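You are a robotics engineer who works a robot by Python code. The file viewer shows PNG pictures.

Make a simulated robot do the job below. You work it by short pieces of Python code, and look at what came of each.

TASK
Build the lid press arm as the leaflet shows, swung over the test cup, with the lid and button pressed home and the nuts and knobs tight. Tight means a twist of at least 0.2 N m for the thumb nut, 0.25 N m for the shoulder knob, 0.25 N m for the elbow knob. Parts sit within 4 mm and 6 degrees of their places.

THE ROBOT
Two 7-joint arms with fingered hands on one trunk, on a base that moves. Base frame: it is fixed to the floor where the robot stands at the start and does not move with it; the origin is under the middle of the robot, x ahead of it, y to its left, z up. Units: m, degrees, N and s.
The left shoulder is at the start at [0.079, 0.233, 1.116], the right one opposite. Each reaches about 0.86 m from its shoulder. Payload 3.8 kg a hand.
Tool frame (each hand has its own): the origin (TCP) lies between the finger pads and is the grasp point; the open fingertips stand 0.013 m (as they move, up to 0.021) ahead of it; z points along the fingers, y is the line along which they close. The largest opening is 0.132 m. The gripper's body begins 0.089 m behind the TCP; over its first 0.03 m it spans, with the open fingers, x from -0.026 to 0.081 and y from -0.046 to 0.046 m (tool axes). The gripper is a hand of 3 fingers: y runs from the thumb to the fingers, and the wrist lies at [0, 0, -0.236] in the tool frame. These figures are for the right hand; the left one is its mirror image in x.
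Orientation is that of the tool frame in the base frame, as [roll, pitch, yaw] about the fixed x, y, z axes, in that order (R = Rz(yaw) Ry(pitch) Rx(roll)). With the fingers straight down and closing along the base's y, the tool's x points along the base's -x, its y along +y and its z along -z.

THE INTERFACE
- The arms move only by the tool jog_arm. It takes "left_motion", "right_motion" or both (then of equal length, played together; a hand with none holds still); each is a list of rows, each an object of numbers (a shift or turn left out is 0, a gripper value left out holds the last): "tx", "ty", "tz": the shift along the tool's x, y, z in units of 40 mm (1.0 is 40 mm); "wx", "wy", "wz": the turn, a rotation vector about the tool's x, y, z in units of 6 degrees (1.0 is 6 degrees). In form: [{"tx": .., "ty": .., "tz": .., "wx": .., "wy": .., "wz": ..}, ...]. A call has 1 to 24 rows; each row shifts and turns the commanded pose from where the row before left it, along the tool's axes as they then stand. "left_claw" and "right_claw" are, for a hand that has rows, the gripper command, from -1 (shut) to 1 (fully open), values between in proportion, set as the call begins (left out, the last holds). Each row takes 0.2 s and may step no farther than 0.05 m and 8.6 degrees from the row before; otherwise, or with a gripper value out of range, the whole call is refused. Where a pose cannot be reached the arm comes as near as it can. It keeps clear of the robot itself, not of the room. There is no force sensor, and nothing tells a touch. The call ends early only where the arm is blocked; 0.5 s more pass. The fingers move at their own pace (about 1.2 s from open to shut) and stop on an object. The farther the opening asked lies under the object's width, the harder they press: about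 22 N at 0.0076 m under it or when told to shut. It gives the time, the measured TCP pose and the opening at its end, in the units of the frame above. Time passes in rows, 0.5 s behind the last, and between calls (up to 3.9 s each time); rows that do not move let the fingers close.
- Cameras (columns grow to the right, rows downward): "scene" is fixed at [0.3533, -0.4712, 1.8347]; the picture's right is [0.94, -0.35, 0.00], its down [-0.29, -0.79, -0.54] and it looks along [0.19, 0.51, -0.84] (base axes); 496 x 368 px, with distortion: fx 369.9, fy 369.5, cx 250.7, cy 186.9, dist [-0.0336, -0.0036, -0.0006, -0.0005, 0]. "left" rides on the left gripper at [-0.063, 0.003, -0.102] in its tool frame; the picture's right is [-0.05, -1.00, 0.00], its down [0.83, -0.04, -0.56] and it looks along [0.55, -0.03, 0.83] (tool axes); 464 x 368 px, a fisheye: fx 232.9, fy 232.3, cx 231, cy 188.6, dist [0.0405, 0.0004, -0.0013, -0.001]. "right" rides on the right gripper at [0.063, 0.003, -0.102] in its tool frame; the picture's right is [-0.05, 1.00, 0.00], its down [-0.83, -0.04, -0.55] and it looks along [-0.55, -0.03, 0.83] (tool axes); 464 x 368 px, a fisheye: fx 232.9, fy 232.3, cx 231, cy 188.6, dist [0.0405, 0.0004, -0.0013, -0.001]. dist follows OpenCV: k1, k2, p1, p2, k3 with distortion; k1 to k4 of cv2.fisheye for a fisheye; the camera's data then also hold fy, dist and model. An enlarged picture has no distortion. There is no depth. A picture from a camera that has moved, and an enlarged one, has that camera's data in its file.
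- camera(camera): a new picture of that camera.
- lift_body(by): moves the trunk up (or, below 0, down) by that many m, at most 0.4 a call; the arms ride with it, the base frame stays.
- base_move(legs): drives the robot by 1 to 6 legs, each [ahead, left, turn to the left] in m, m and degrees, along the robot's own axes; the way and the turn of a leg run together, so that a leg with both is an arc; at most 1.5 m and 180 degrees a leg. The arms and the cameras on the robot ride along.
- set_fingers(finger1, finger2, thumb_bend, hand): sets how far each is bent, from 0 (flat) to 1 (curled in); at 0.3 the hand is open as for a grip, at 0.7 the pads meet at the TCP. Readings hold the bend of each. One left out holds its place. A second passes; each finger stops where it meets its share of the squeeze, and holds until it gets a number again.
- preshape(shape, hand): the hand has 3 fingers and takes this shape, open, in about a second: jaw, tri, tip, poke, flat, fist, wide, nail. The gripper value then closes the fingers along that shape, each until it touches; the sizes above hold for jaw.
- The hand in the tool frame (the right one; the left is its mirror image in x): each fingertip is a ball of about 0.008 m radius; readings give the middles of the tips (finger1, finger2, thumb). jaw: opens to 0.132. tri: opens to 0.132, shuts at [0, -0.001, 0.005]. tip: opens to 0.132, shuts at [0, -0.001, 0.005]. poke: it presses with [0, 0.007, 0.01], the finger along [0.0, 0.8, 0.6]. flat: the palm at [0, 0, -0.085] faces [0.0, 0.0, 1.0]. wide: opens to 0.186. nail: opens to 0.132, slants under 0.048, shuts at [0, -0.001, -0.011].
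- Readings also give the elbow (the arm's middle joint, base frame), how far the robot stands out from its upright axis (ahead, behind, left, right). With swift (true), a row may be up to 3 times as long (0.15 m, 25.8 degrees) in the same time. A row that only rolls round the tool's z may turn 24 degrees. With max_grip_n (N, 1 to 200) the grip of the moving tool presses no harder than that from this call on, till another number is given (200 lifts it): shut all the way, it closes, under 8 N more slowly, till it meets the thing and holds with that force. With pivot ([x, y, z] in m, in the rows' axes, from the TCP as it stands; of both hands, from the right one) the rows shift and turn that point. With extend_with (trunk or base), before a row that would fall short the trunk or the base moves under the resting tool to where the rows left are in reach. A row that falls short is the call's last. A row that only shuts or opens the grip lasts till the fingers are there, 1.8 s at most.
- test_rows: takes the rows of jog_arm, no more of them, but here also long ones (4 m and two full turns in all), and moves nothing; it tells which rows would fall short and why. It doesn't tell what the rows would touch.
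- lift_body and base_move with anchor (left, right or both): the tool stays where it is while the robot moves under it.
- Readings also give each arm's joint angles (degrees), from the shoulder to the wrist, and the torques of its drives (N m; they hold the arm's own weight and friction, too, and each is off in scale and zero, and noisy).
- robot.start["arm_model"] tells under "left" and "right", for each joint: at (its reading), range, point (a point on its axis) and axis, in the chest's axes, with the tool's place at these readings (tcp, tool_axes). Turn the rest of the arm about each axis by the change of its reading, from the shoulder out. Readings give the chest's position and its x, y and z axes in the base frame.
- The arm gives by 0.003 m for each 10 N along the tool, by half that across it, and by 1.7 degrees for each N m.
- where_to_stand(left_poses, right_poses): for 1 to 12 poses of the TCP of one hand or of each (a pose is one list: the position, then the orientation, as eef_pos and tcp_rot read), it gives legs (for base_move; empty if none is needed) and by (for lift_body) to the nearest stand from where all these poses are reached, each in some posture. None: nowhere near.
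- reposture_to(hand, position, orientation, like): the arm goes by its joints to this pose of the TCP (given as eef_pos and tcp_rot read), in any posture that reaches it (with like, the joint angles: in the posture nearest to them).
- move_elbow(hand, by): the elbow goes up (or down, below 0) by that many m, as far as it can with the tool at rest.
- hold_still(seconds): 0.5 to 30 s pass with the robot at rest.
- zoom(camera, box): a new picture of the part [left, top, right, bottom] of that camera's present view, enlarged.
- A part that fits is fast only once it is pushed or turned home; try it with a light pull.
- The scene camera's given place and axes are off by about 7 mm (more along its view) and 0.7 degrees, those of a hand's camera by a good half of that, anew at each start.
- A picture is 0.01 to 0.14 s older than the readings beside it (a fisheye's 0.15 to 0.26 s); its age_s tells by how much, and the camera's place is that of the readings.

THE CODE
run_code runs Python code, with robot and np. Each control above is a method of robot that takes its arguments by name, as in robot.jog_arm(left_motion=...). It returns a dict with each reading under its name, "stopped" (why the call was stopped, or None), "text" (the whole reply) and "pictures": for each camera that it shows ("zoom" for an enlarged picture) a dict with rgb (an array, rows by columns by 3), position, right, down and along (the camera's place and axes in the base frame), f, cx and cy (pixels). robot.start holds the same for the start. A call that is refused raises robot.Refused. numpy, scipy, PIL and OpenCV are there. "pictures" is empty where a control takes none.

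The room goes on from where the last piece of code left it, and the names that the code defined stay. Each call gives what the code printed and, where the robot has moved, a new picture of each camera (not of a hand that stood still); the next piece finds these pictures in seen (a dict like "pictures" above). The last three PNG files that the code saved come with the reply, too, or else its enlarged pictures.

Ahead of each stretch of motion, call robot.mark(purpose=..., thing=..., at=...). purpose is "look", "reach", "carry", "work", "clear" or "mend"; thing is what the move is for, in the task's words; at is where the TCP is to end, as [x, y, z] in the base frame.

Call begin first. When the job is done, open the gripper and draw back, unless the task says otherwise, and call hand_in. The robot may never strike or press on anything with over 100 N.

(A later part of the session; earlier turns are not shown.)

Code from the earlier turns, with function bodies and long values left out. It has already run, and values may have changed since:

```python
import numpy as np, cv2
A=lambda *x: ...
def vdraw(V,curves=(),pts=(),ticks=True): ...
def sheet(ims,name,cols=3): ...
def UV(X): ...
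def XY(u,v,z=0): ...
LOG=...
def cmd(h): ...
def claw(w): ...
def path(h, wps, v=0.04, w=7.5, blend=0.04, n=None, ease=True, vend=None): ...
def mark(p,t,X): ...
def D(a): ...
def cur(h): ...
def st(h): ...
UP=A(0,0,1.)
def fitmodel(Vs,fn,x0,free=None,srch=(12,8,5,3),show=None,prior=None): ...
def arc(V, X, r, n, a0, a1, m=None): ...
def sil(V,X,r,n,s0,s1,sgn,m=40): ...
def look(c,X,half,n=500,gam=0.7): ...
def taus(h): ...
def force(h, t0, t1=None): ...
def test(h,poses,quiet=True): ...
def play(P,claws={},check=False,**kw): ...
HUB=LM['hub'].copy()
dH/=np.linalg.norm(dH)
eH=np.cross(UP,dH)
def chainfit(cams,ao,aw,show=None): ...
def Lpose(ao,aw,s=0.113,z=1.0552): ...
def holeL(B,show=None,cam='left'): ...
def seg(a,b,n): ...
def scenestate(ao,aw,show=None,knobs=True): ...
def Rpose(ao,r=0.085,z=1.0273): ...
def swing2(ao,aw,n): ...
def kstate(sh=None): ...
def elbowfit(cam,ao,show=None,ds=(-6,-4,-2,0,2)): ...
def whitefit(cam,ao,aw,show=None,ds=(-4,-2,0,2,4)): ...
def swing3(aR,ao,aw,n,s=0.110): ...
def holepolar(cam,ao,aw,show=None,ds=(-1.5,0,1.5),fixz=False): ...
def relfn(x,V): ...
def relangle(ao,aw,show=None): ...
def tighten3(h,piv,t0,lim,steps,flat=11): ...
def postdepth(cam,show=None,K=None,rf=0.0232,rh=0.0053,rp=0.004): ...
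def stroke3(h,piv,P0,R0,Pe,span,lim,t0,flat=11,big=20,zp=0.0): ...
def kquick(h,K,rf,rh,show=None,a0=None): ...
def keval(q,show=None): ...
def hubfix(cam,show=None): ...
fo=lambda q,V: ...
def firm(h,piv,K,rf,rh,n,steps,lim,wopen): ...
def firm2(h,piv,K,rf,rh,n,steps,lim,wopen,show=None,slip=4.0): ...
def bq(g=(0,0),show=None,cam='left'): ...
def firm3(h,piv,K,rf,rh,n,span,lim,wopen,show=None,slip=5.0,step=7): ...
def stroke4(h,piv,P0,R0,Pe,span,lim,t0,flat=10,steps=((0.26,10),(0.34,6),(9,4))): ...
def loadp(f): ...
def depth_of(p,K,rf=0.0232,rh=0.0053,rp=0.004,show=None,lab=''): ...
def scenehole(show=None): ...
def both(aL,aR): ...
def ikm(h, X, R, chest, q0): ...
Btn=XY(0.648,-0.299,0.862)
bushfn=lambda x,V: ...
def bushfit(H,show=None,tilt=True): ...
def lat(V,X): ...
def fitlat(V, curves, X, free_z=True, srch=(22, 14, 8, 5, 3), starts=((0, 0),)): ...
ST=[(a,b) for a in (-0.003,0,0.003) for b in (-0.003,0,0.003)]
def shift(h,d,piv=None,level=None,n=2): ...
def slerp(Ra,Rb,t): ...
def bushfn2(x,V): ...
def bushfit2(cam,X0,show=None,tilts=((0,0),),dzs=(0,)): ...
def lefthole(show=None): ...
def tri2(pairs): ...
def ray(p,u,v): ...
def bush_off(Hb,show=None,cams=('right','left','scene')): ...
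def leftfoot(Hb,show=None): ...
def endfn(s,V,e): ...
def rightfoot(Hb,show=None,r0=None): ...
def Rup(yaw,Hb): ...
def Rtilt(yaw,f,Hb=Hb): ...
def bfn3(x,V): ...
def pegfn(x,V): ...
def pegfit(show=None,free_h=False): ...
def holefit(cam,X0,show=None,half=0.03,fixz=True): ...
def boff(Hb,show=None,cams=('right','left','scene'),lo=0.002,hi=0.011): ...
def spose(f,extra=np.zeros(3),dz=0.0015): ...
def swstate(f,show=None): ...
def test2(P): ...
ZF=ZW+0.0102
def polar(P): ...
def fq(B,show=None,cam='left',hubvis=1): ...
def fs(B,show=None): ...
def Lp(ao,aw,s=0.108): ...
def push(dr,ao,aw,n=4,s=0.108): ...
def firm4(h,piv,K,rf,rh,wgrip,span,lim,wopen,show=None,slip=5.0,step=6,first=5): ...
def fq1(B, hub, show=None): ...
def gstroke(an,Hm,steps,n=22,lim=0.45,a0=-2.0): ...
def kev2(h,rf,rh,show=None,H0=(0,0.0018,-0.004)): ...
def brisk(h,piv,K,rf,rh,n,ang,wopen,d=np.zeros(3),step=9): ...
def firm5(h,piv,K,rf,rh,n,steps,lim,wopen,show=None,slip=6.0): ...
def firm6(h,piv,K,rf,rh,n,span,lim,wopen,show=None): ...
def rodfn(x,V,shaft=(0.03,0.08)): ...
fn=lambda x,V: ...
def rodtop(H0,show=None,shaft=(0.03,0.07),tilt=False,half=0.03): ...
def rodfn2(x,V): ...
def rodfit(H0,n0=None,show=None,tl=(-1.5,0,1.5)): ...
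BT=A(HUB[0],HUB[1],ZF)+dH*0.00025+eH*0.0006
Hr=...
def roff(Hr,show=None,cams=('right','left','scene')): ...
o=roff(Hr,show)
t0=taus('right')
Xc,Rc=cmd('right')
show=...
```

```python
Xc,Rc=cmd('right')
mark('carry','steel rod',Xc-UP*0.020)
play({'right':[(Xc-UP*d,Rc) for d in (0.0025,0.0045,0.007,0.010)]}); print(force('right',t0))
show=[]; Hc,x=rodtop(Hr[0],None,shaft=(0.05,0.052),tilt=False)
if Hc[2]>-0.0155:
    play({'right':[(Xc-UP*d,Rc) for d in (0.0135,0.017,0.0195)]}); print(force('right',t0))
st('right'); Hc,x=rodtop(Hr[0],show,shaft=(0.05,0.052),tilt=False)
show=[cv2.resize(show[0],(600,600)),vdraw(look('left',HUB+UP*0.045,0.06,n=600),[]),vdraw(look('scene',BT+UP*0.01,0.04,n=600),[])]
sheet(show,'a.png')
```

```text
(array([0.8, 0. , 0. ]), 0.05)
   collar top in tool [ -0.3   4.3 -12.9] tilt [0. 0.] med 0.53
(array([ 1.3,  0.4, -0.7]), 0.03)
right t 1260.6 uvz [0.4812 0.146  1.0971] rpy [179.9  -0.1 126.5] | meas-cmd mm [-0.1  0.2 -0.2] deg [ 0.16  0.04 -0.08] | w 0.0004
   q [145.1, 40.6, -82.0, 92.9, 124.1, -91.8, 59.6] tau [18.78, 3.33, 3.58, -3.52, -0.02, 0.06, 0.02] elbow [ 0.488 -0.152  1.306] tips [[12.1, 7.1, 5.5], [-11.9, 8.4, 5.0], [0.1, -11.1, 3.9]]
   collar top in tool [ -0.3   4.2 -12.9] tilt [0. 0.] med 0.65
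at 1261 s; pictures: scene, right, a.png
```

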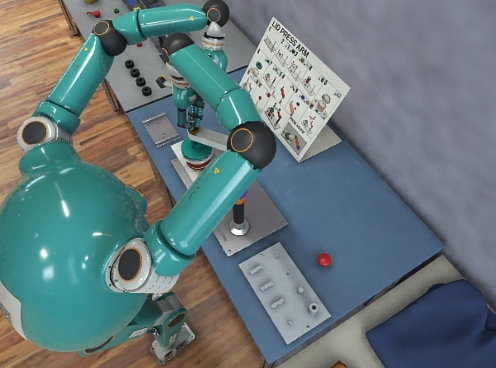

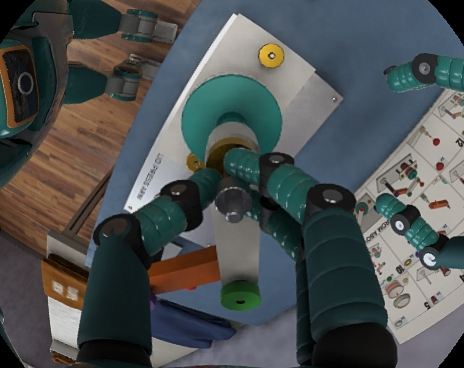

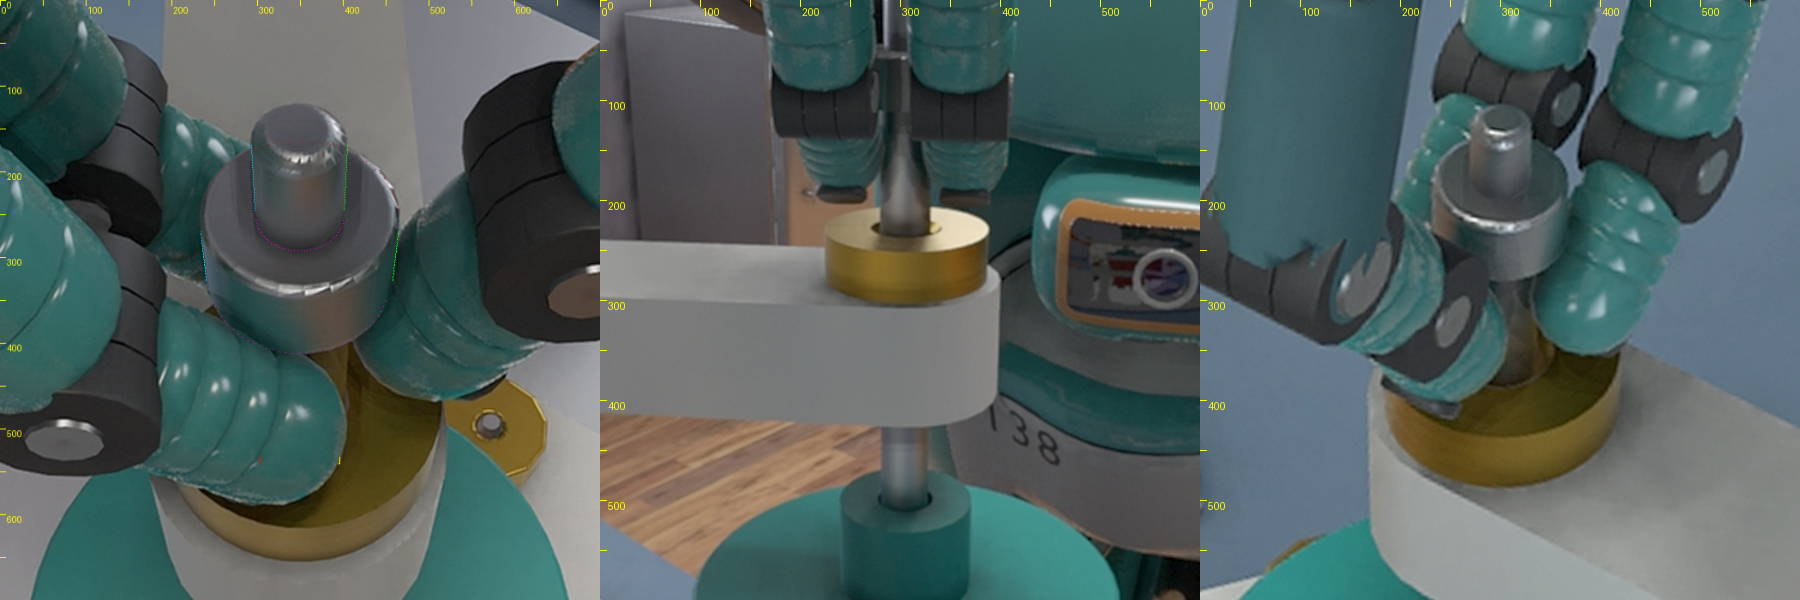

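```python
Xc,Rc=cmd('right')
play({'right':[(Xc-UP*0.0022,Rc)]})
mark('clear','steel rod',Xc+UP*0.045)
play({'right':[(Xc-UP*0.0022,Rc)]*2+[(Xc+UP*d,Rc) for d in (0.004,0.018,0.034,0.045)]},{'right':claw(0.05)}); st('right')
show=[]; T,R=cur('right'); Hc,x=rodtop(R.T@(A(BT[0],BT[1],1.106)-T),show,shaft=(0.02,0.026),tilt=False); print(UV(x[:3]))
V=look('left',HUB+UP*0.055,0.06,n=700)
s1,m1,c1,e=fitlat(V,lambda X,V:[arc(V,X,0.016,UP,-130,130),arc(V,X-UP*0.0102,0.016,UP,-80,80)],BT,starts=ST)
Ct=A(BT[0],BT[1],1.106)
s2,m2,c2,e=fitlat(V,lambda X,V:[sil(V,X,0.009,UP,0.001,0.009,1),sil(V,X,0.009,UP,0.001,0.009,-1),arc(V,X-UP*0.0098,0.009,UP,-70,70),arc(V,X-UP*0.0005,0.009,UP,-70,70),sil(V,X+UP*0.012,0.004,UP,0.002,0.010,1),sil(V,X+UP*0.012,0.004,UP,0.002,0.010,-1)],Ct,starts=ST)
print('collar top z %.4f, lateral %.2f'%(1.106+s2[1]-s1[1],(s2[0]-s1[0])*1000),m1,m2)
show.append(vdraw(V,c1+c2)); sheet(show,'a.png')
```

```text
right t 1263.7 uvz [0.4807 0.1436 1.1431] rpy [179.8  -0.3 126.6] | meas-cmd mm [-0.6 -2.1  0.8] deg [0.36 0.06 0.01] | w 0.0499
   q [148.5, 40.2, -80.8, 86.8, 127.2, -96.8, 56.9] tau [18.37, 2.63, 2.97, -3.81, -0.16, -0.02, 0.0] elbow [ 0.475 -0.151  1.324] tips [[11.8, 32.9, 6.0], [-12.6, 33.8, 5.3], [0.4, -34.6, 3.5]]
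   collar top in tool [-0.3  5.  31.9] tilt [0. 0.] med 0.50
[0.4849 0.1466 1.1113]
collar top z 1.1080, lateral 0.00 0.7212330521130724 0.19539435349089854
at 1264 s; pictures: scene, right, a.png
```

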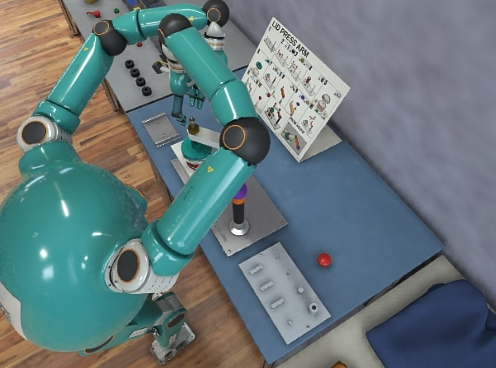

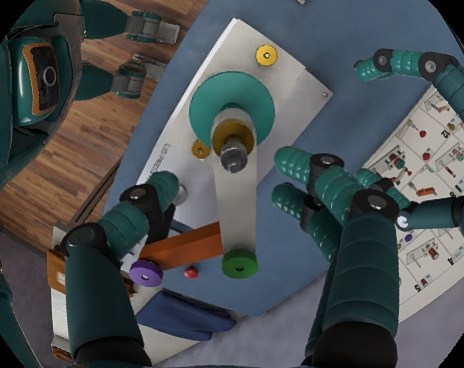

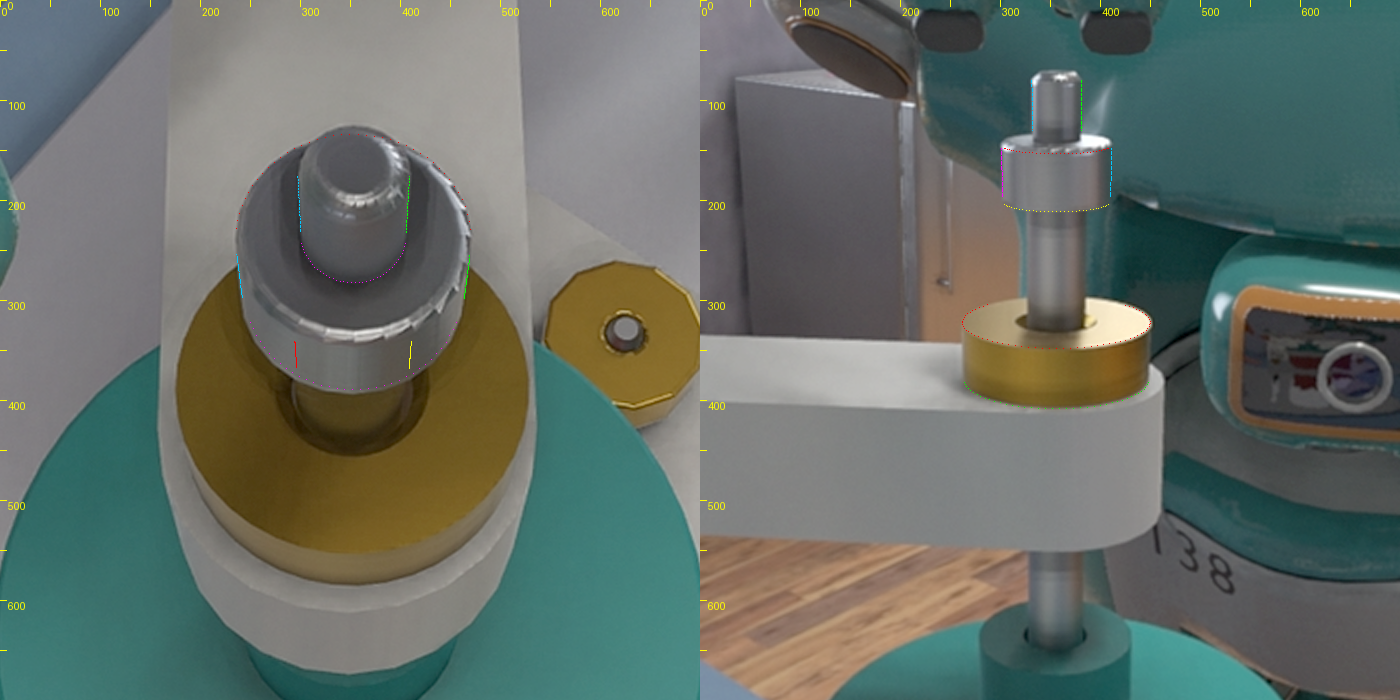

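```python
CT=A(BT[0],BT[1],1.108)
Rb=D(165); Xb=A(*Btn[:2],0.892)-Rb@A(0,0.0018,0)
W=[(XY(0.51,0.06,1.145),D(132)),(XY(0.60,-0.14,1.11),D(150)),(Xb+UP*0.04,Rb),(Xb,Rb)]
P=path('right',W,v=0.042,w=6,blend=0.05); print(len(P))
if test('right',P):
    mark('reach','red button',Xb)
    play({'right':P},{'right':claw(0.06)}); st('right')
    V=look('right',Btn-UP*0.008,0.03,n=800)
    Vl=look('left',Btn-UP*0.008,0.04,n=600)
    sheet([vdraw(V,[arc(V,A(*Btn[:2],z),0.019,UP,-180,180) for z in (0.8484,0.8574)]),vdraw(Vl,[])],'a.png')
for r in LOG:
    for h in ('right','left'):
        if h+'_eef_pos' in r and 255<r['time_s']<350:
            X=UV(A(r[h+'_eef_pos']))
            if np.hypot(X[0]-0.485,X[1]-0.147)<0.03 and X[2]<1.05: print(r['time_s'],h,r[h+'_shape'],r[h+'_width'],X.round(4),r[h+'_joint torques'][:4])
```

```text
17
right t 1267.7 uvz [ 0.6471 -0.3012  0.8912] rpy [179.9   0.3 164.9] | meas-cmd mm [-0.4 -0.5 -0.8] deg [ 0.06 -0.32 -0.15] | w 0.0594
   q [105.5, 99.3, -88.4, 102.9, 102.1, -77.6, -37.1] tau [12.47, 2.42, 4.24, -2.19, -0.03, -0.02, -0.07] elbow [ 0.396 -0.458  1.186] tips [[12.4, 38.4, 4.7], [-12.1, 38.0, 5.1], [-0.1, -38.9, 4.0]]
283.1 right jaw 0.0703 [0.4859 0.1463 0.9651] [17.85, 3.0, 3.43, -1.75]
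283.5 right jaw 0.0704 [0.4854 0.1471 0.9639] [18.59, 2.48, 3.31, -1.84]
285.1 right jaw 0.1028 [0.4855 0.1454 0.9646] [18.94, 3.14, 3.69, -2.26]
296.1 left jaw 0.0755 [0.4866 0.1463 1.0052] [11.04, 4.08, 6.22, -1.68]
297.7 left jaw 0.0753 [0.4875 0.1503 0.9956] [10.21, 2.52, 4.17, -1.3]
298.4 left jaw 0.0787 [0.4868 0.1496 0.9951] [11.61, 3.76, 6.59, -1.94]
299.5 left jaw 0.0943 [0.4859 0.148  1.0168] [11.03, 3.82, 6.23, -1.71]
302.0 left jaw 0.0225 [0.4859 0.1481 1.0166] [10.82, 3.73, 5.8, -1.76]
303.6 left jaw 0.0225 [0.4864 0.148  1.0064] [7.33, 2.25, 2.15, -0.81]
304.5 left jaw 0.0216 [0.4866 0.1478 1.0065] [6.86, 0.99, 0.79, -0.47]
305.4 left jaw 0.0217 [0.4866 0.1478 1.0065] [5.4, 1.65, -0.22, -0.37]
306.1 left jaw 0.0219 [0.4867 0.148  1.0065] [4.4, 0.68, -1.61, 0.28]
307.0 left jaw 0.0229 [0.4867 0.1478 1.0062] [3.17, -0.71, -3.53, 0.45]
308.3 left jaw 0.0221 [0.4864 0.1489 1.0152] [10.7, 3.92, 6.36, -1.53]
309.6 left jaw 0.0966 [0.4863 0.149  1.0149] [10.94, 3.32, 5.9, -1.77]
310.7 left jaw 0.0966 [0.4856 0.1484 0.9892] [10.87, 4.14, 6.2, -1.3]
311.4 left jaw 0.0887 [0.4873 0.1462 0.9892] [11.3, 3.93, 6.02, -1.42]
312.5 left jaw 0.0745 [0.4876 0.1454 0.9966] [11.01, 3.74, 5.94, -1.61]
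317.1 left jaw 0.0725 [0.4892 0.1471 0.9955] [10.23, 2.56, 4.33, -0.96]
318.5 left jaw 0.1001 [0.489  0.1492 0.9928] [11.4, 3.66, 6.17, -1.58]
328.4 left jaw 0.0204 [0.483  0.1473 1.0298] [10.81, 2.99, 6.39, -2.06]
329.9 left jaw 0.0204 [0.4871 0.1477 1.0186] [10.55, 3.83, 6.04, -1.65]
330.6 left jaw 0.0204 [0.487  0.1483 1.016 ] [10.85, 2.68, 5.9, -1.76]
331.3 left jaw 0.0204 [0.4873 0.1465 1.0151] [10.67, 3.04, 6.07, -1.8]
332.2 left jaw 0.0206 [0.4873 0.1463 1.0146] [10.21, 2.33, 5.4, -1.73]
332.9 left jaw 0.0271 [0.4866 0.1463 1.014 ] [10.53, 2.85, 6.0, -1.68]
333.4 left jaw 0.0459 [0.4866 0.1462 1.014 ] [10.86, 3.45, 5.87, -1.67]
at 1268 s; pictures: scene, right, a.png
```

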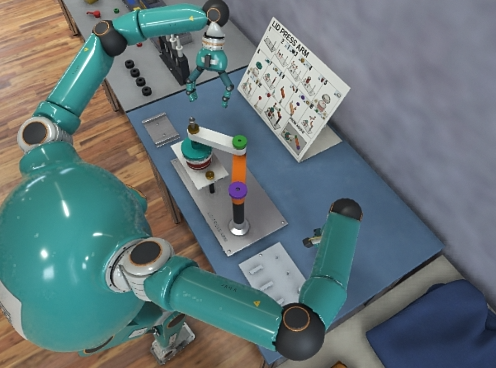

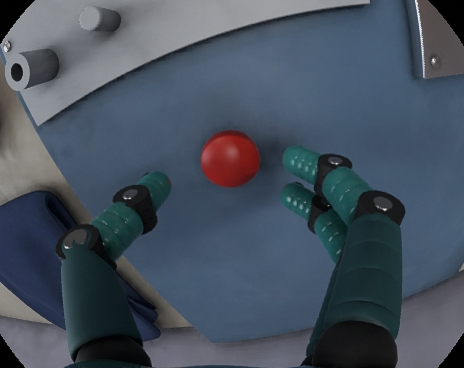

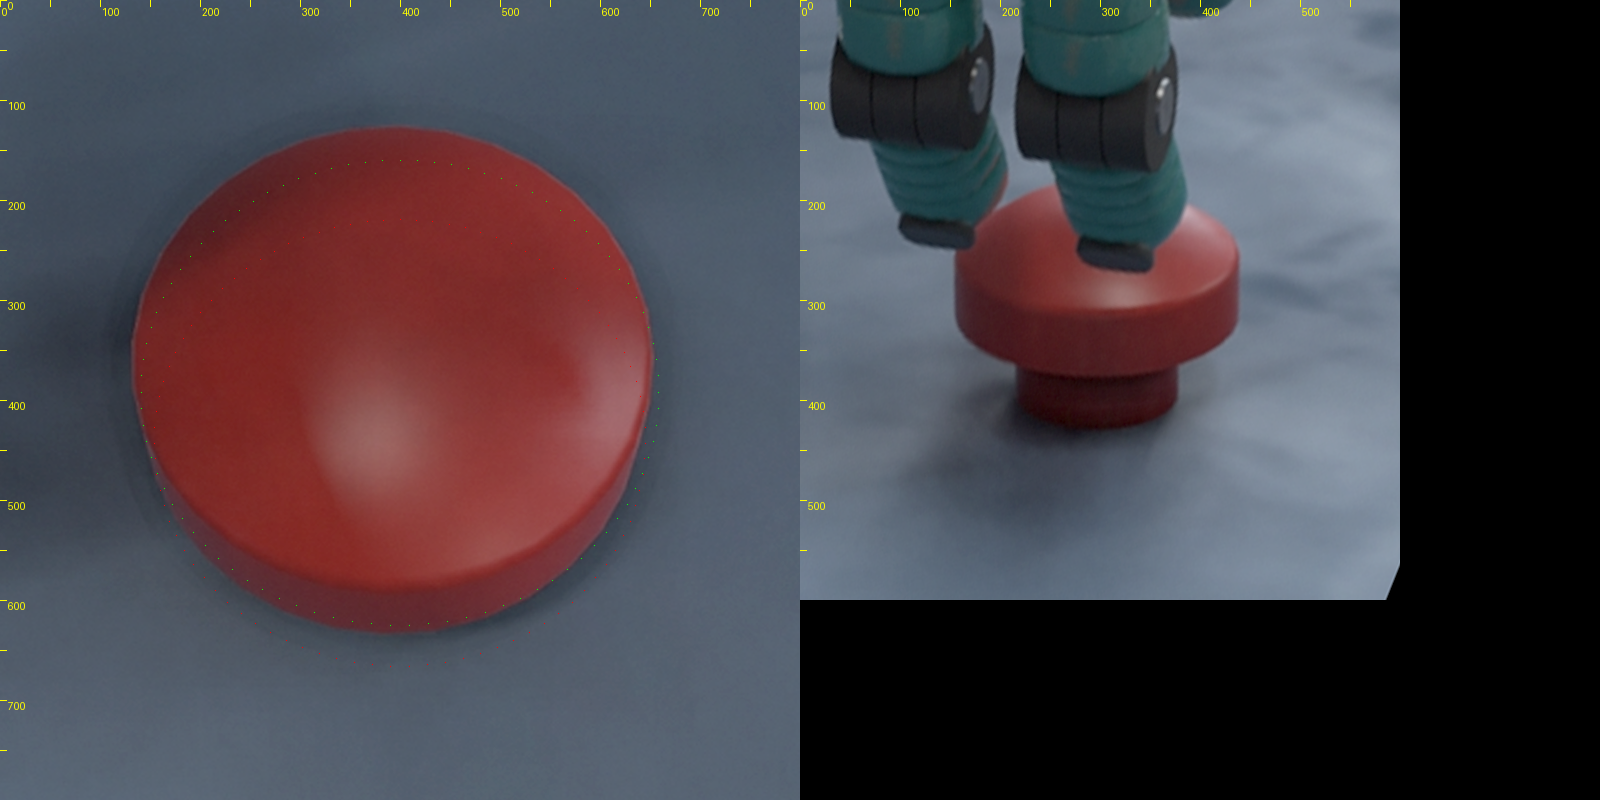

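View /workdir/runs/start0/leaflet.png

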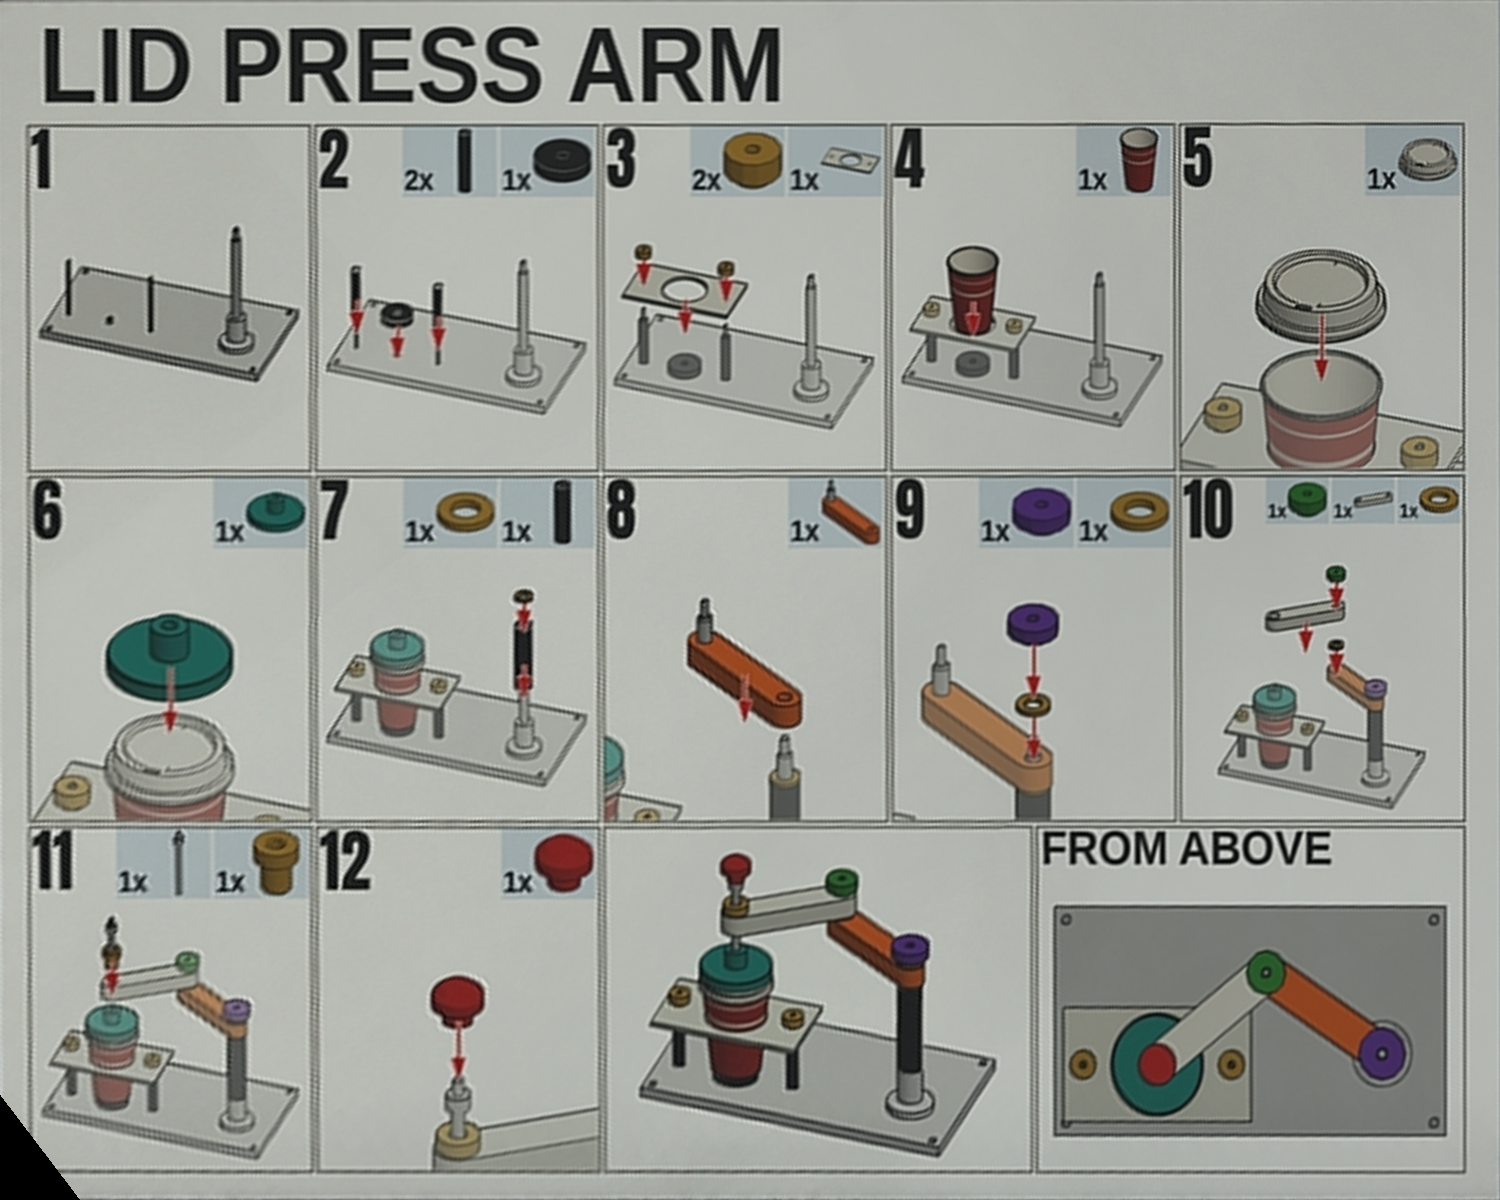

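```python
import inspect
print(st('right')); print(st('left'))
print(Btn, type(Btn))
Bc=XY(0.648,-0.299,0.856)
Vr=look('right',Bc,0.04,700); Vs_=look('scene',Bc,0.04,700)
print(type(Vr), Vr.keys() if hasattr(Vr,'keys') else dir(Vr))
sheet([vdraw(Vr),vdraw(Vs_)],'a.png',2)
import dis
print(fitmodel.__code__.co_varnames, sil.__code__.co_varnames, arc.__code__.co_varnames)
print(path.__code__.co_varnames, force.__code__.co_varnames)
```

```text
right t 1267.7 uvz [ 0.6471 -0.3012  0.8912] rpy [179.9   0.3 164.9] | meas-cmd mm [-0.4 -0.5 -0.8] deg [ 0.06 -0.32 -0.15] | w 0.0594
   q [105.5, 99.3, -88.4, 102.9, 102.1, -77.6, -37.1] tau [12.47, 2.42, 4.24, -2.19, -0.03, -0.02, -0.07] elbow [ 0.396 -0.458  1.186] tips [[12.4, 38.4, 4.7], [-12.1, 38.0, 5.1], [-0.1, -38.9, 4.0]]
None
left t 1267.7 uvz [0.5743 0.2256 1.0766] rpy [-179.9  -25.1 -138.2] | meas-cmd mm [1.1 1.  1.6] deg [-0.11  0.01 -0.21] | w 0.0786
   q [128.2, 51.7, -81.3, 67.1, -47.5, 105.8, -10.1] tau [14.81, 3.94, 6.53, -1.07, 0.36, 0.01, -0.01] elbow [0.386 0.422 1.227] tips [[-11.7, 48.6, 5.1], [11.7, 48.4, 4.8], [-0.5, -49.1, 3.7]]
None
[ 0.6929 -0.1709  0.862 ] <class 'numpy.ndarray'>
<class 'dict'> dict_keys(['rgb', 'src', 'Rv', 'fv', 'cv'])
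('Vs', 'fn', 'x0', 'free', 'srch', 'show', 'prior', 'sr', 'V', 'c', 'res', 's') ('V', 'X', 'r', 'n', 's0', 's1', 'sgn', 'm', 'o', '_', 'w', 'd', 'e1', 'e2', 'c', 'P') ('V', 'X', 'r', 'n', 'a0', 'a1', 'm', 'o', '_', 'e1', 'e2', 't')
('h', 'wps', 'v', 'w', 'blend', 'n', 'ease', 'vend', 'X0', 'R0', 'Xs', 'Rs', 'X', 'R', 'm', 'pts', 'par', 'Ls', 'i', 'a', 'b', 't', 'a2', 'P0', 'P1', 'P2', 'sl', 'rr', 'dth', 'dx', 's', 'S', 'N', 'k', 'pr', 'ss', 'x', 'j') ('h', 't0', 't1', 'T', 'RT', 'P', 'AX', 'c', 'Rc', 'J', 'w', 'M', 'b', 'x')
at 1268 s; pictures: a.png
```

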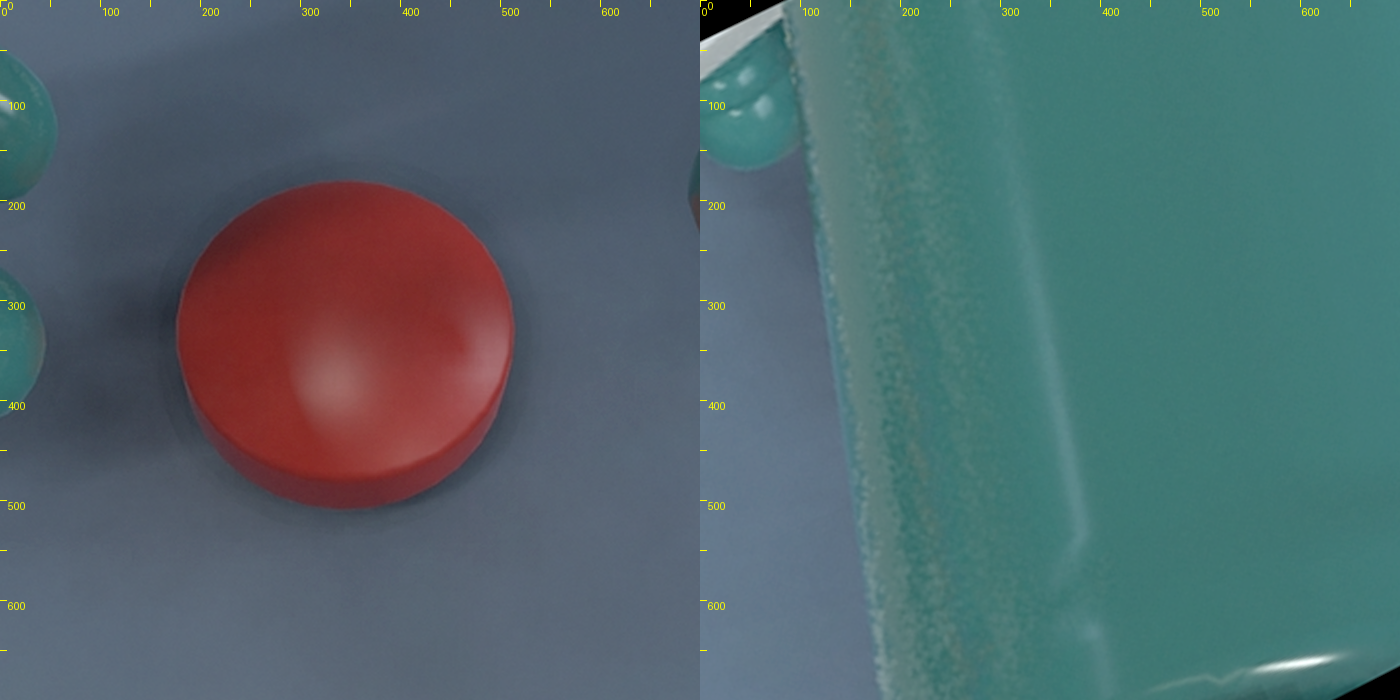

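```python
a=arc(Vr,Bc,0.019,UP,0,60); print(type(a), np.array(a[0] if isinstance(a,(tuple,list)) and len(a)<5 else a).shape)
im=vdraw(Vr,[arc(Vr,XY(0.648,-0.299,0.861),0.019,UP,0,90),arc(Vr,XY(0.648,-0.299,0.851),0.019,UP,-60,0)])
sheet([im],'a.png',1)
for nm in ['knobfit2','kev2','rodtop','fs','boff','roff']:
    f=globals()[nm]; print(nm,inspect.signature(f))
print(Vr['src'].keys() if hasattr(Vr['src'],'keys') else type(Vr['src']))
```

```text
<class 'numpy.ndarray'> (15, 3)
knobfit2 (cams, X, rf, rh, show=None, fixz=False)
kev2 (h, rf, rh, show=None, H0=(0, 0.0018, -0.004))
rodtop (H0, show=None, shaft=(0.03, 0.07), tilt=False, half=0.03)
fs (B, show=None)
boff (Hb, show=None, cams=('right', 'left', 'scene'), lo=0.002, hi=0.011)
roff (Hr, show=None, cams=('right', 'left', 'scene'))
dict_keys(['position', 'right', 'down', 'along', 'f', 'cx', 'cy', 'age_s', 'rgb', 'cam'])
at 1268 s; pictures: a.png
```

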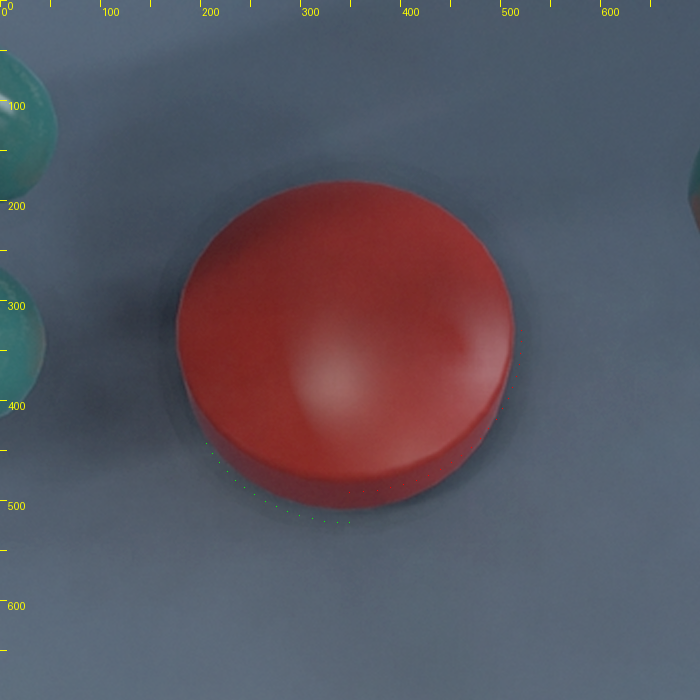

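```python
def btn_curves(s,V):
    X=XY(s[0],s[1],s[2])
    return [arc(V,X,s[3],UP,-180,180),arc(V,X-UP*s[4],s[3],UP,-55,55)]
for zt in (0.857,0.861):
    s,m=fitmodel([Vr],btn_curves,[0.648,-0.2985,zt,0.0185,0.008],free=[1,1,0,1,1],srch=(14,8,5,3))
    X,R=cur('right')
    print(np.round(s,4),m, 'tool',np.round(R.T@(XY(*s[:3])-X)*1e3,1))
sheet([vdraw(Vr,btn_curves(s,Vr))],'a.png',1)
```

```text
[ 0.6471 -0.2982  0.857   0.0183  0.    ] 0.4398203988639491 tool [ 1.   2.8 34.2]
[ 0.6489 -0.2988  0.861   0.0188  0.0082] 0.3201955787785363 tool [-0.9  2.7 30.2]
at 1268 s; pictures: a.png
```

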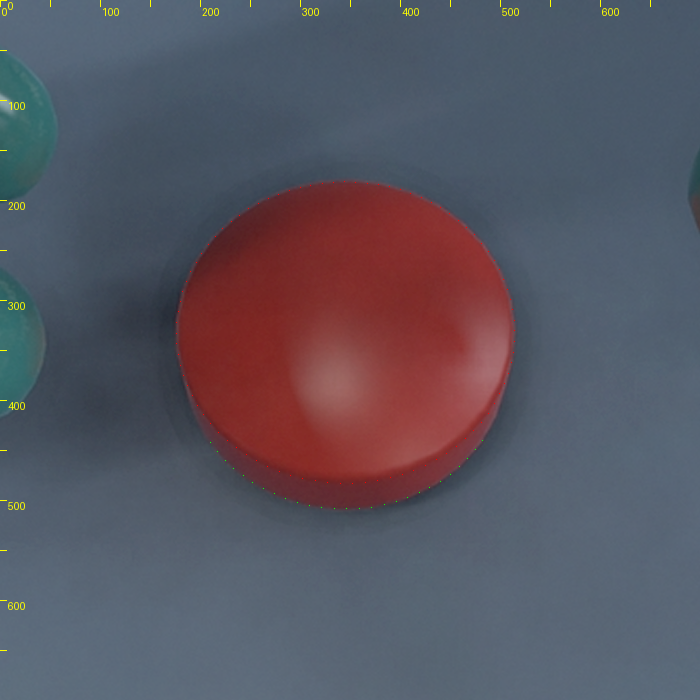

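```python
s,m=fitmodel([Vr],btn_curves,[0.6493,-0.2989,0.860,0.019,0.008],free=[1,1,1,0,1],srch=(8,5,3))
X,R=cur('right')
print(np.round(s,4),m, 'tool',np.round(R.T@(XY(*s[:3])-X)*1e3,1))
print(UV(BT), UV(CT) if np.ndim(CT) else CT)
for yw in (150,165,180):
    P=[(XY(0.6495,-0.30,0.860),D(165)),(XY(0.63,-0.28,1.0),D(165)),(XY(0.58,-0.2,1.15),D(yw)),(XY(0.4846,0.1475,1.16),D(yw)),(XY(0.4846,0.1475,1.125),D(yw))]
    print(yw,test('right',P))
```

```text
[ 0.6497 -0.299   0.8593  0.019   0.0083] 0.33670500677044435 tool [-1.8  2.7 31.9]
[0.4845 0.1475 1.0775] [0.4845 0.1475 1.108 ]
150 True
165 True
180 True
at 1268 s; pictures: scene
```

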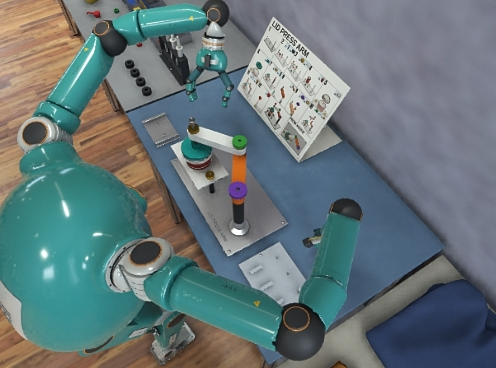

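```python
X,R=cur('right'); Xc,Rc=cmd('right')
Bt=XY(*s[:3]); Rg=D(165)
Xg=Bt-UP*0.0041-Rg@A(0,0.002,0.0045)
Xg=Xg+(Xc-X)*0.5
print(UV(Xg))
mark('reach','red button',Xg)
play({'right':path('right',[(Xg,Rg)],n=4)},{'right':claw(0.046)})
st('right')
X,R=cur('right'); Vr=look('right',Bt,0.04,700)
s2,m=fitmodel([Vr],btn_curves,list(s),free=[1,1,1,0,0],srch=(14,8,5,3))
print(np.round(s2,4),m,'tool',np.round(R.T@(XY(*s2[:3])-X)*1e3,1))
sheet([vdraw(Vr,btn_curves(s2,Vr))],'a.png',1)
```

```text
[ 0.6494 -0.3007  0.8601]
right t 1269.0 uvz [ 0.6494 -0.3002  0.8593] rpy [180.    0.2 164.9] | meas-cmd mm [-0.   0.5 -0.8] deg [-0.01 -0.2  -0.07] | w 0.0462
   q [102.7, 97.1, -91.6, 102.1, 100.5, -72.1, -36.9] tau [13.88, 3.9, 3.76, -1.11, -0.01, -0.08, -0.01] elbow [ 0.409 -0.456  1.182] tips [[12.0, 30.7, 4.6], [-12.1, 30.2, 4.4], [-0.4, -32.0, 3.7]]
[ 0.6495 -0.2985  0.8609  0.019   0.0083] 0.521221800652798 tool [ 0.3  1.6 -1.6]
at 1269 s; pictures: scene, right, a.png
```

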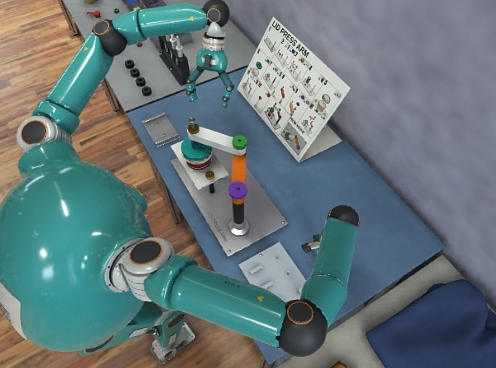

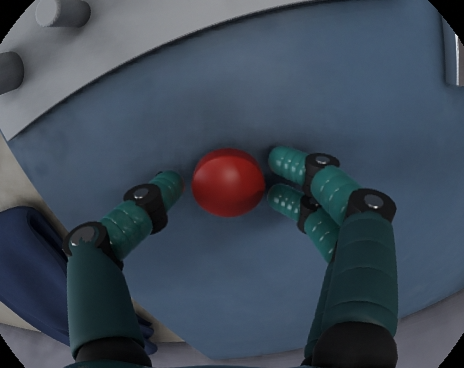

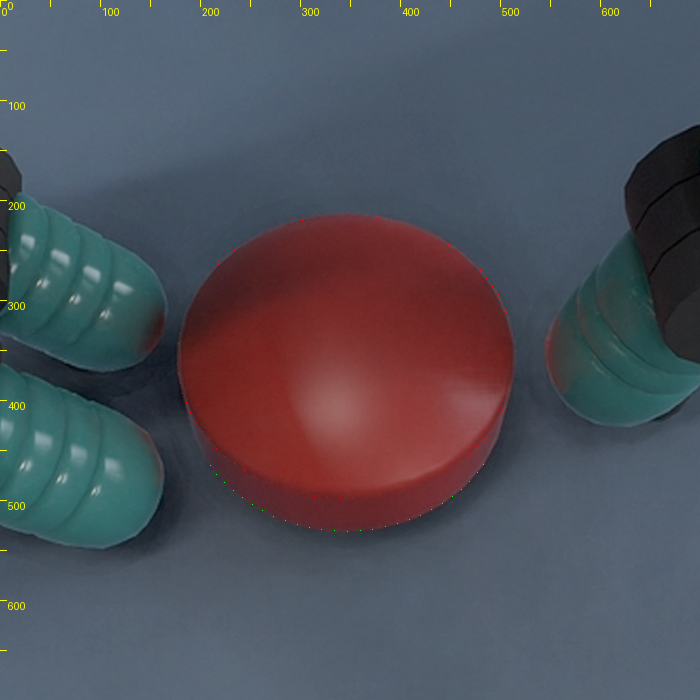

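```python
Xc,Rc=cmd('right')
play({'right':[(Xc+UP*0.0014,Rc)]*3},{'right':claw(0.0285)},max_grip_n=40)
st('right')
X,R=cur('right'); Vr=look('right',Bt,0.04,700)
s2,m=fitmodel([Vr],btn_curves,list(s2),free=[1,1,1,0,0],srch=(14,8,5,3))
print(np.round(s2,4),m,'tool',np.round(R.T@(XY(*s2[:3])-X)*1e3,1))
sheet([vdraw(Vr,btn_curves(s2,Vr))],'a.png',1)
```

```text
right t 1270.1 uvz [ 0.6485 -0.2999  0.8611] rpy [179.9   0.1 164.9] | meas-cmd mm [-0.9  0.8 -0.4] deg [ 0.07 -0.14 -0.06] | w 0.0319
   q [102.8, 97.3, -91.5, 102.3, 100.5, -72.3, -36.8] tau [13.0, 3.07, 3.82, -1.78, -0.05, 0.01, 0.01] elbow [ 0.405 -0.454  1.18 ] tips [[12.4, 22.9, 5.2], [-12.3, 23.1, 4.6], [-0.6, -22.5, 3.4]]
[ 0.649  -0.2984  0.8608  0.019   0.0083] 0.5510556105541734 tool [-0.1  1.6  0.3]
at 1270 s; pictures: scene, right, a.png
```

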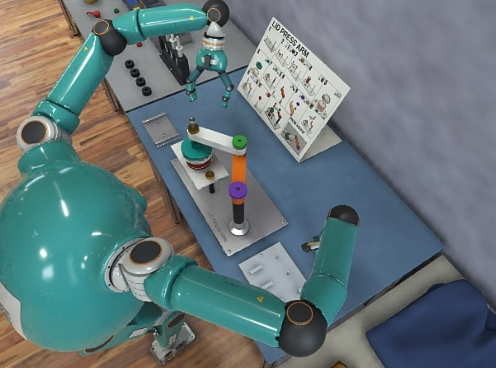

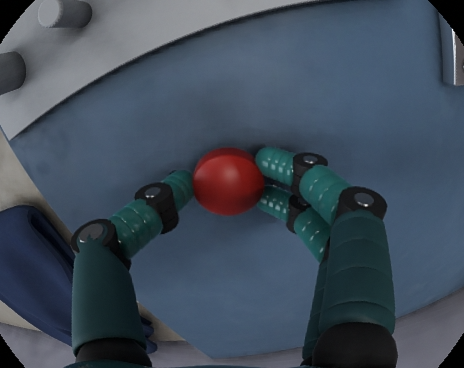

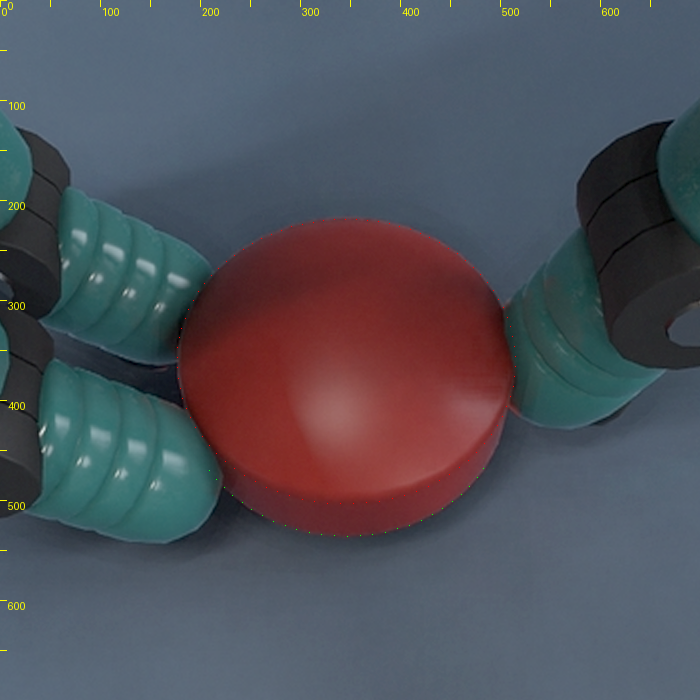

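```python
HB=R.T@(XY(*s2[:3])-X); print(HB)
Rb=D(160)
Xh=XY(0.4846,0.1475,1.150)-Rb@A(HB[0],HB[1],0)
Xc,Rc=cmd('right')
wps=[(Xc+UP*0.07,Rc),(XY(0.615,-0.225,1.135),D(163)),(XY(0.51,0.08,1.172),Rb),(Xh+UP*0.016,Rb),(Xh,Rb)]
P=path('right',wps,v=0.04)
print(len(P),test('right',P))
print(np.round([UV(p[0]) for p in P],3))
```

```text
[-0.0001  0.0016  0.0003]
20 True
[[ 0.649 -0.301  0.871]
 [ 0.649 -0.301  0.9  ]
 [ 0.647 -0.296  0.938]
 [ 0.642 -0.285  0.974]
 [ 0.636 -0.272  1.01 ]
 [ 0.63  -0.258  1.045]
 [ 0.624 -0.245  1.081]
 [ 0.618 -0.23   1.115]
 [ 0.607 -0.201  1.137]
 [ 0.594 -0.165  1.142]
 [ 0.582 -0.129  1.147]
 [ 0.57  -0.093  1.151]
 [ 0.557 -0.057  1.155]
 [ 0.545 -0.021  1.16 ]
 [ 0.532  0.015  1.164]
 [ 0.52   0.051  1.168]
 [ 0.507  0.087  1.17 ]
 [ 0.493  0.123  1.168]
 [ 0.484  0.146  1.16 ]
 [ 0.484  0.146  1.15 ]]
at 1270 s; pictures: scene
```

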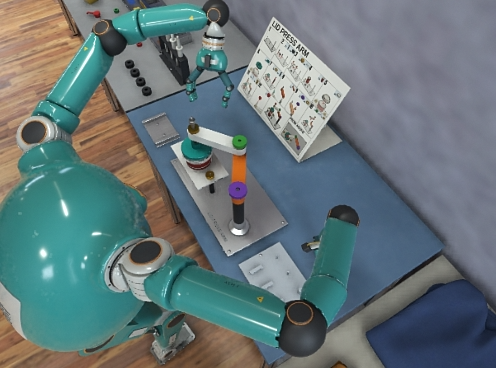

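```python
mark('carry','red button',Xh)
play({'right':P})
st('right')
X,R=cur('right')
Vl=look('left',XY(0.4846,0.1475,1.122),0.035,700); Vr=look('right',XY(0.4846,0.1475,1.11),0.05,700)
sheet([vdraw(Vl),vdraw(Vr)],'a.png',2)
```

```text
right t 1274.6 uvz [0.4827 0.1457 1.1509] rpy [-179.9   -0.1  159.9] | meas-cmd mm [-1.2 -0.3  0.9] deg [-0.09  0.15 -0.08] | w 0.0319
   q [147.0, 39.0, -77.0, 84.4, 125.3, -100.5, 24.1] tau [18.34, 3.33, 3.19, -3.82, -0.07, -0.12, -0.06] elbow [ 0.481 -0.146  1.316] tips [[12.4, 22.9, 5.2], [-12.3, 23.1, 4.6], [0.1, -23.4, 4.0]]
at 1275 s; pictures: scene, right, a.png
```

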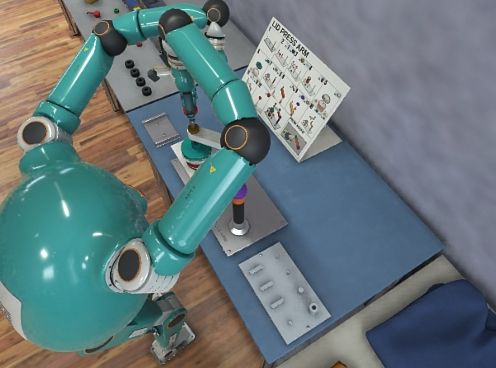

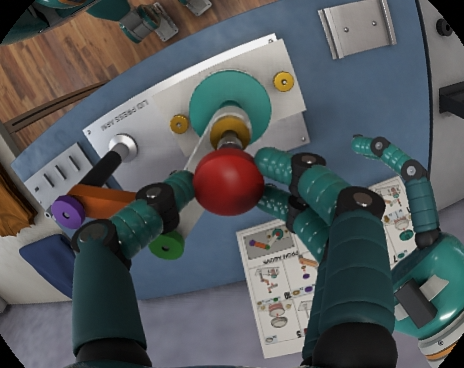

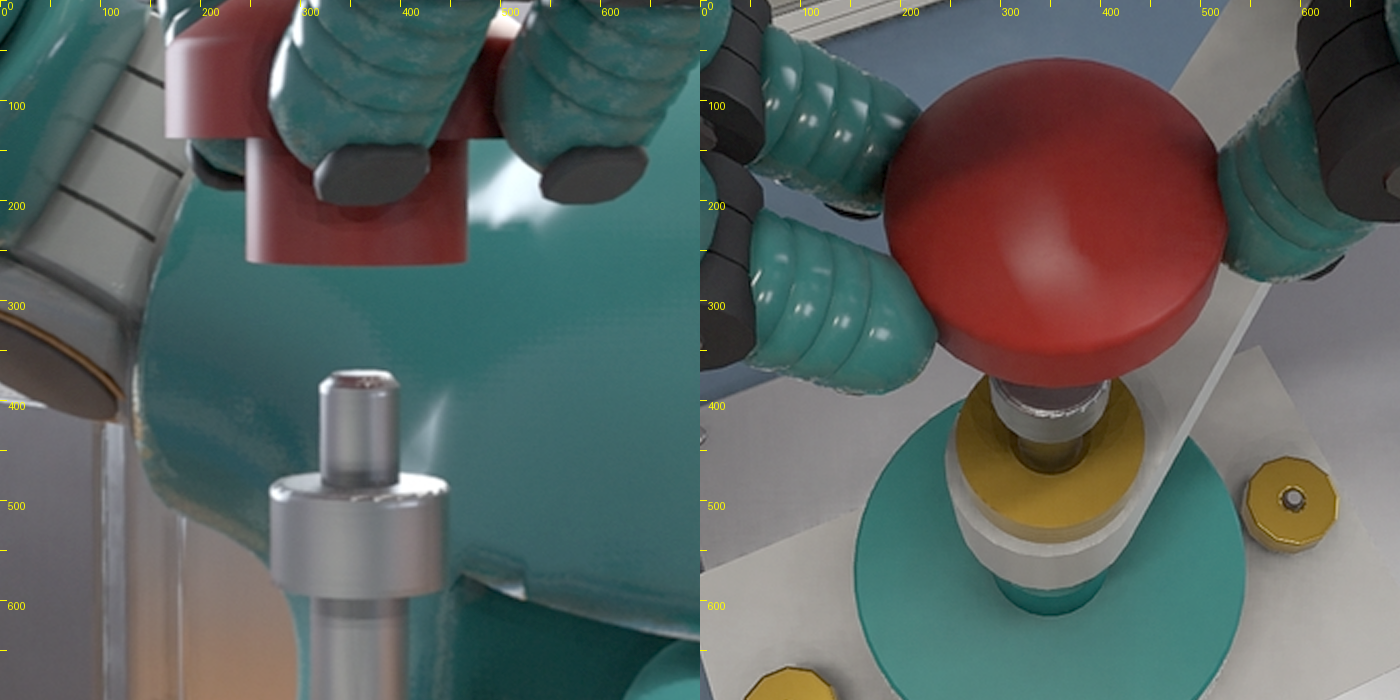

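```python
def c_stem(X,V): return [sil(V,X,0.011,UP,0.001,0.009,1),sil(V,X,0.011,UP,0.001,0.009,-1),arc(V,X,0.011,UP,-60,60)]
def c_collar(X,V): return [sil(V,X,0.009,UP,-0.009,-0.002,1),sil(V,X,0.009,UP,-0.009,-0.002,-1),arc(V,X-UP*0.010,0.009,UP,-70,70),sil(V,X,0.004,UP,0.003,0.009,1),sil(V,X,0.004,UP,0.003,0.009,-1)]
def c_rim(X,V): return [arc(V,X,0.019,UP,-180,180),arc(V,X-UP*0.0083,0.019,UP,-45,45)]
def c_flange(X,V): return [arc(V,X,0.013,UP,-100,100)]
def btnoff(show=True):
    X,R=cur('right'); Xr=X+R@HB
    Vl=look('left',XY(0.4846,0.1475,1.118),0.03,700); Vr=look('right',XY(0.4846,0.1475,1.11),0.045,700)
    s1,m1,c1,e1=fitlat(Vl,c_stem,Xr-UP*0.0203,True,starts=ST)
    s2,m2,c2,e2=fitlat(Vl,c_collar,CT,True,starts=ST)
    Pb=Xr-UP*0.0203+e1*s1[0]+UP*s1[1]; Pc=CT+e2*s2[0]+UP*s2[1]
    print('left: lat az %.0f  btn-stub %.2f mm, stem bottom - collar top %.1f'%(np.degrees(np.arctan2(*UV(e1)[1::-1])),(Pb-Pc)@e1*1e3,(Pb-Pc)[2]*1e3),round(m1,2),round(m2,2))
    s3,m3,c3,e3=fitlat(Vr,c_rim,Xr,True,starts=ST)
    s4,m4,c4,e4=fitlat(Vr,c_flange,BT,True,starts=ST)
    Pb2=Xr+e3*s3[0]; Pc2=BT+e4*s4[0]
    print('right: lat az %.0f  btn-flange %.2f mm'%(np.degrees(np.arctan2(*UV(e3)[1::-1])),(Pb2-Pc2)@e3*1e3),np.round(s3*1e3,1),np.round(s4*1e3,1),round(m3,2),round(m4,2))
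    M=np.array([e1[:2],e3[:2]]); d=np.linalg.solve(M,[(Pb-Pc)@e1,(Pb2-Pc2)@e3]); d=A(d[0],d[1],0)
    print('offset uv mm',np.round(UV(d)*1e3,2))
    if show: sheet([vdraw(Vl,c1+c2),vdraw(Vr,c3+c4)],'a.png',2)
    return d,(Pb-Pc)[2]
d,gap=btnoff()
```

```text
left: lat az 132  btn-stub 4.59 mm, stem bottom - collar top 26.9 0.48 0.28
right: lat az -114  btn-flange -2.48 mm [0.  0.6] [ 3.3 -6.8] 0.8 0.8
offset uv mm [-2.56  3.88  0.  ]
at 1275 s; pictures: a.png
```

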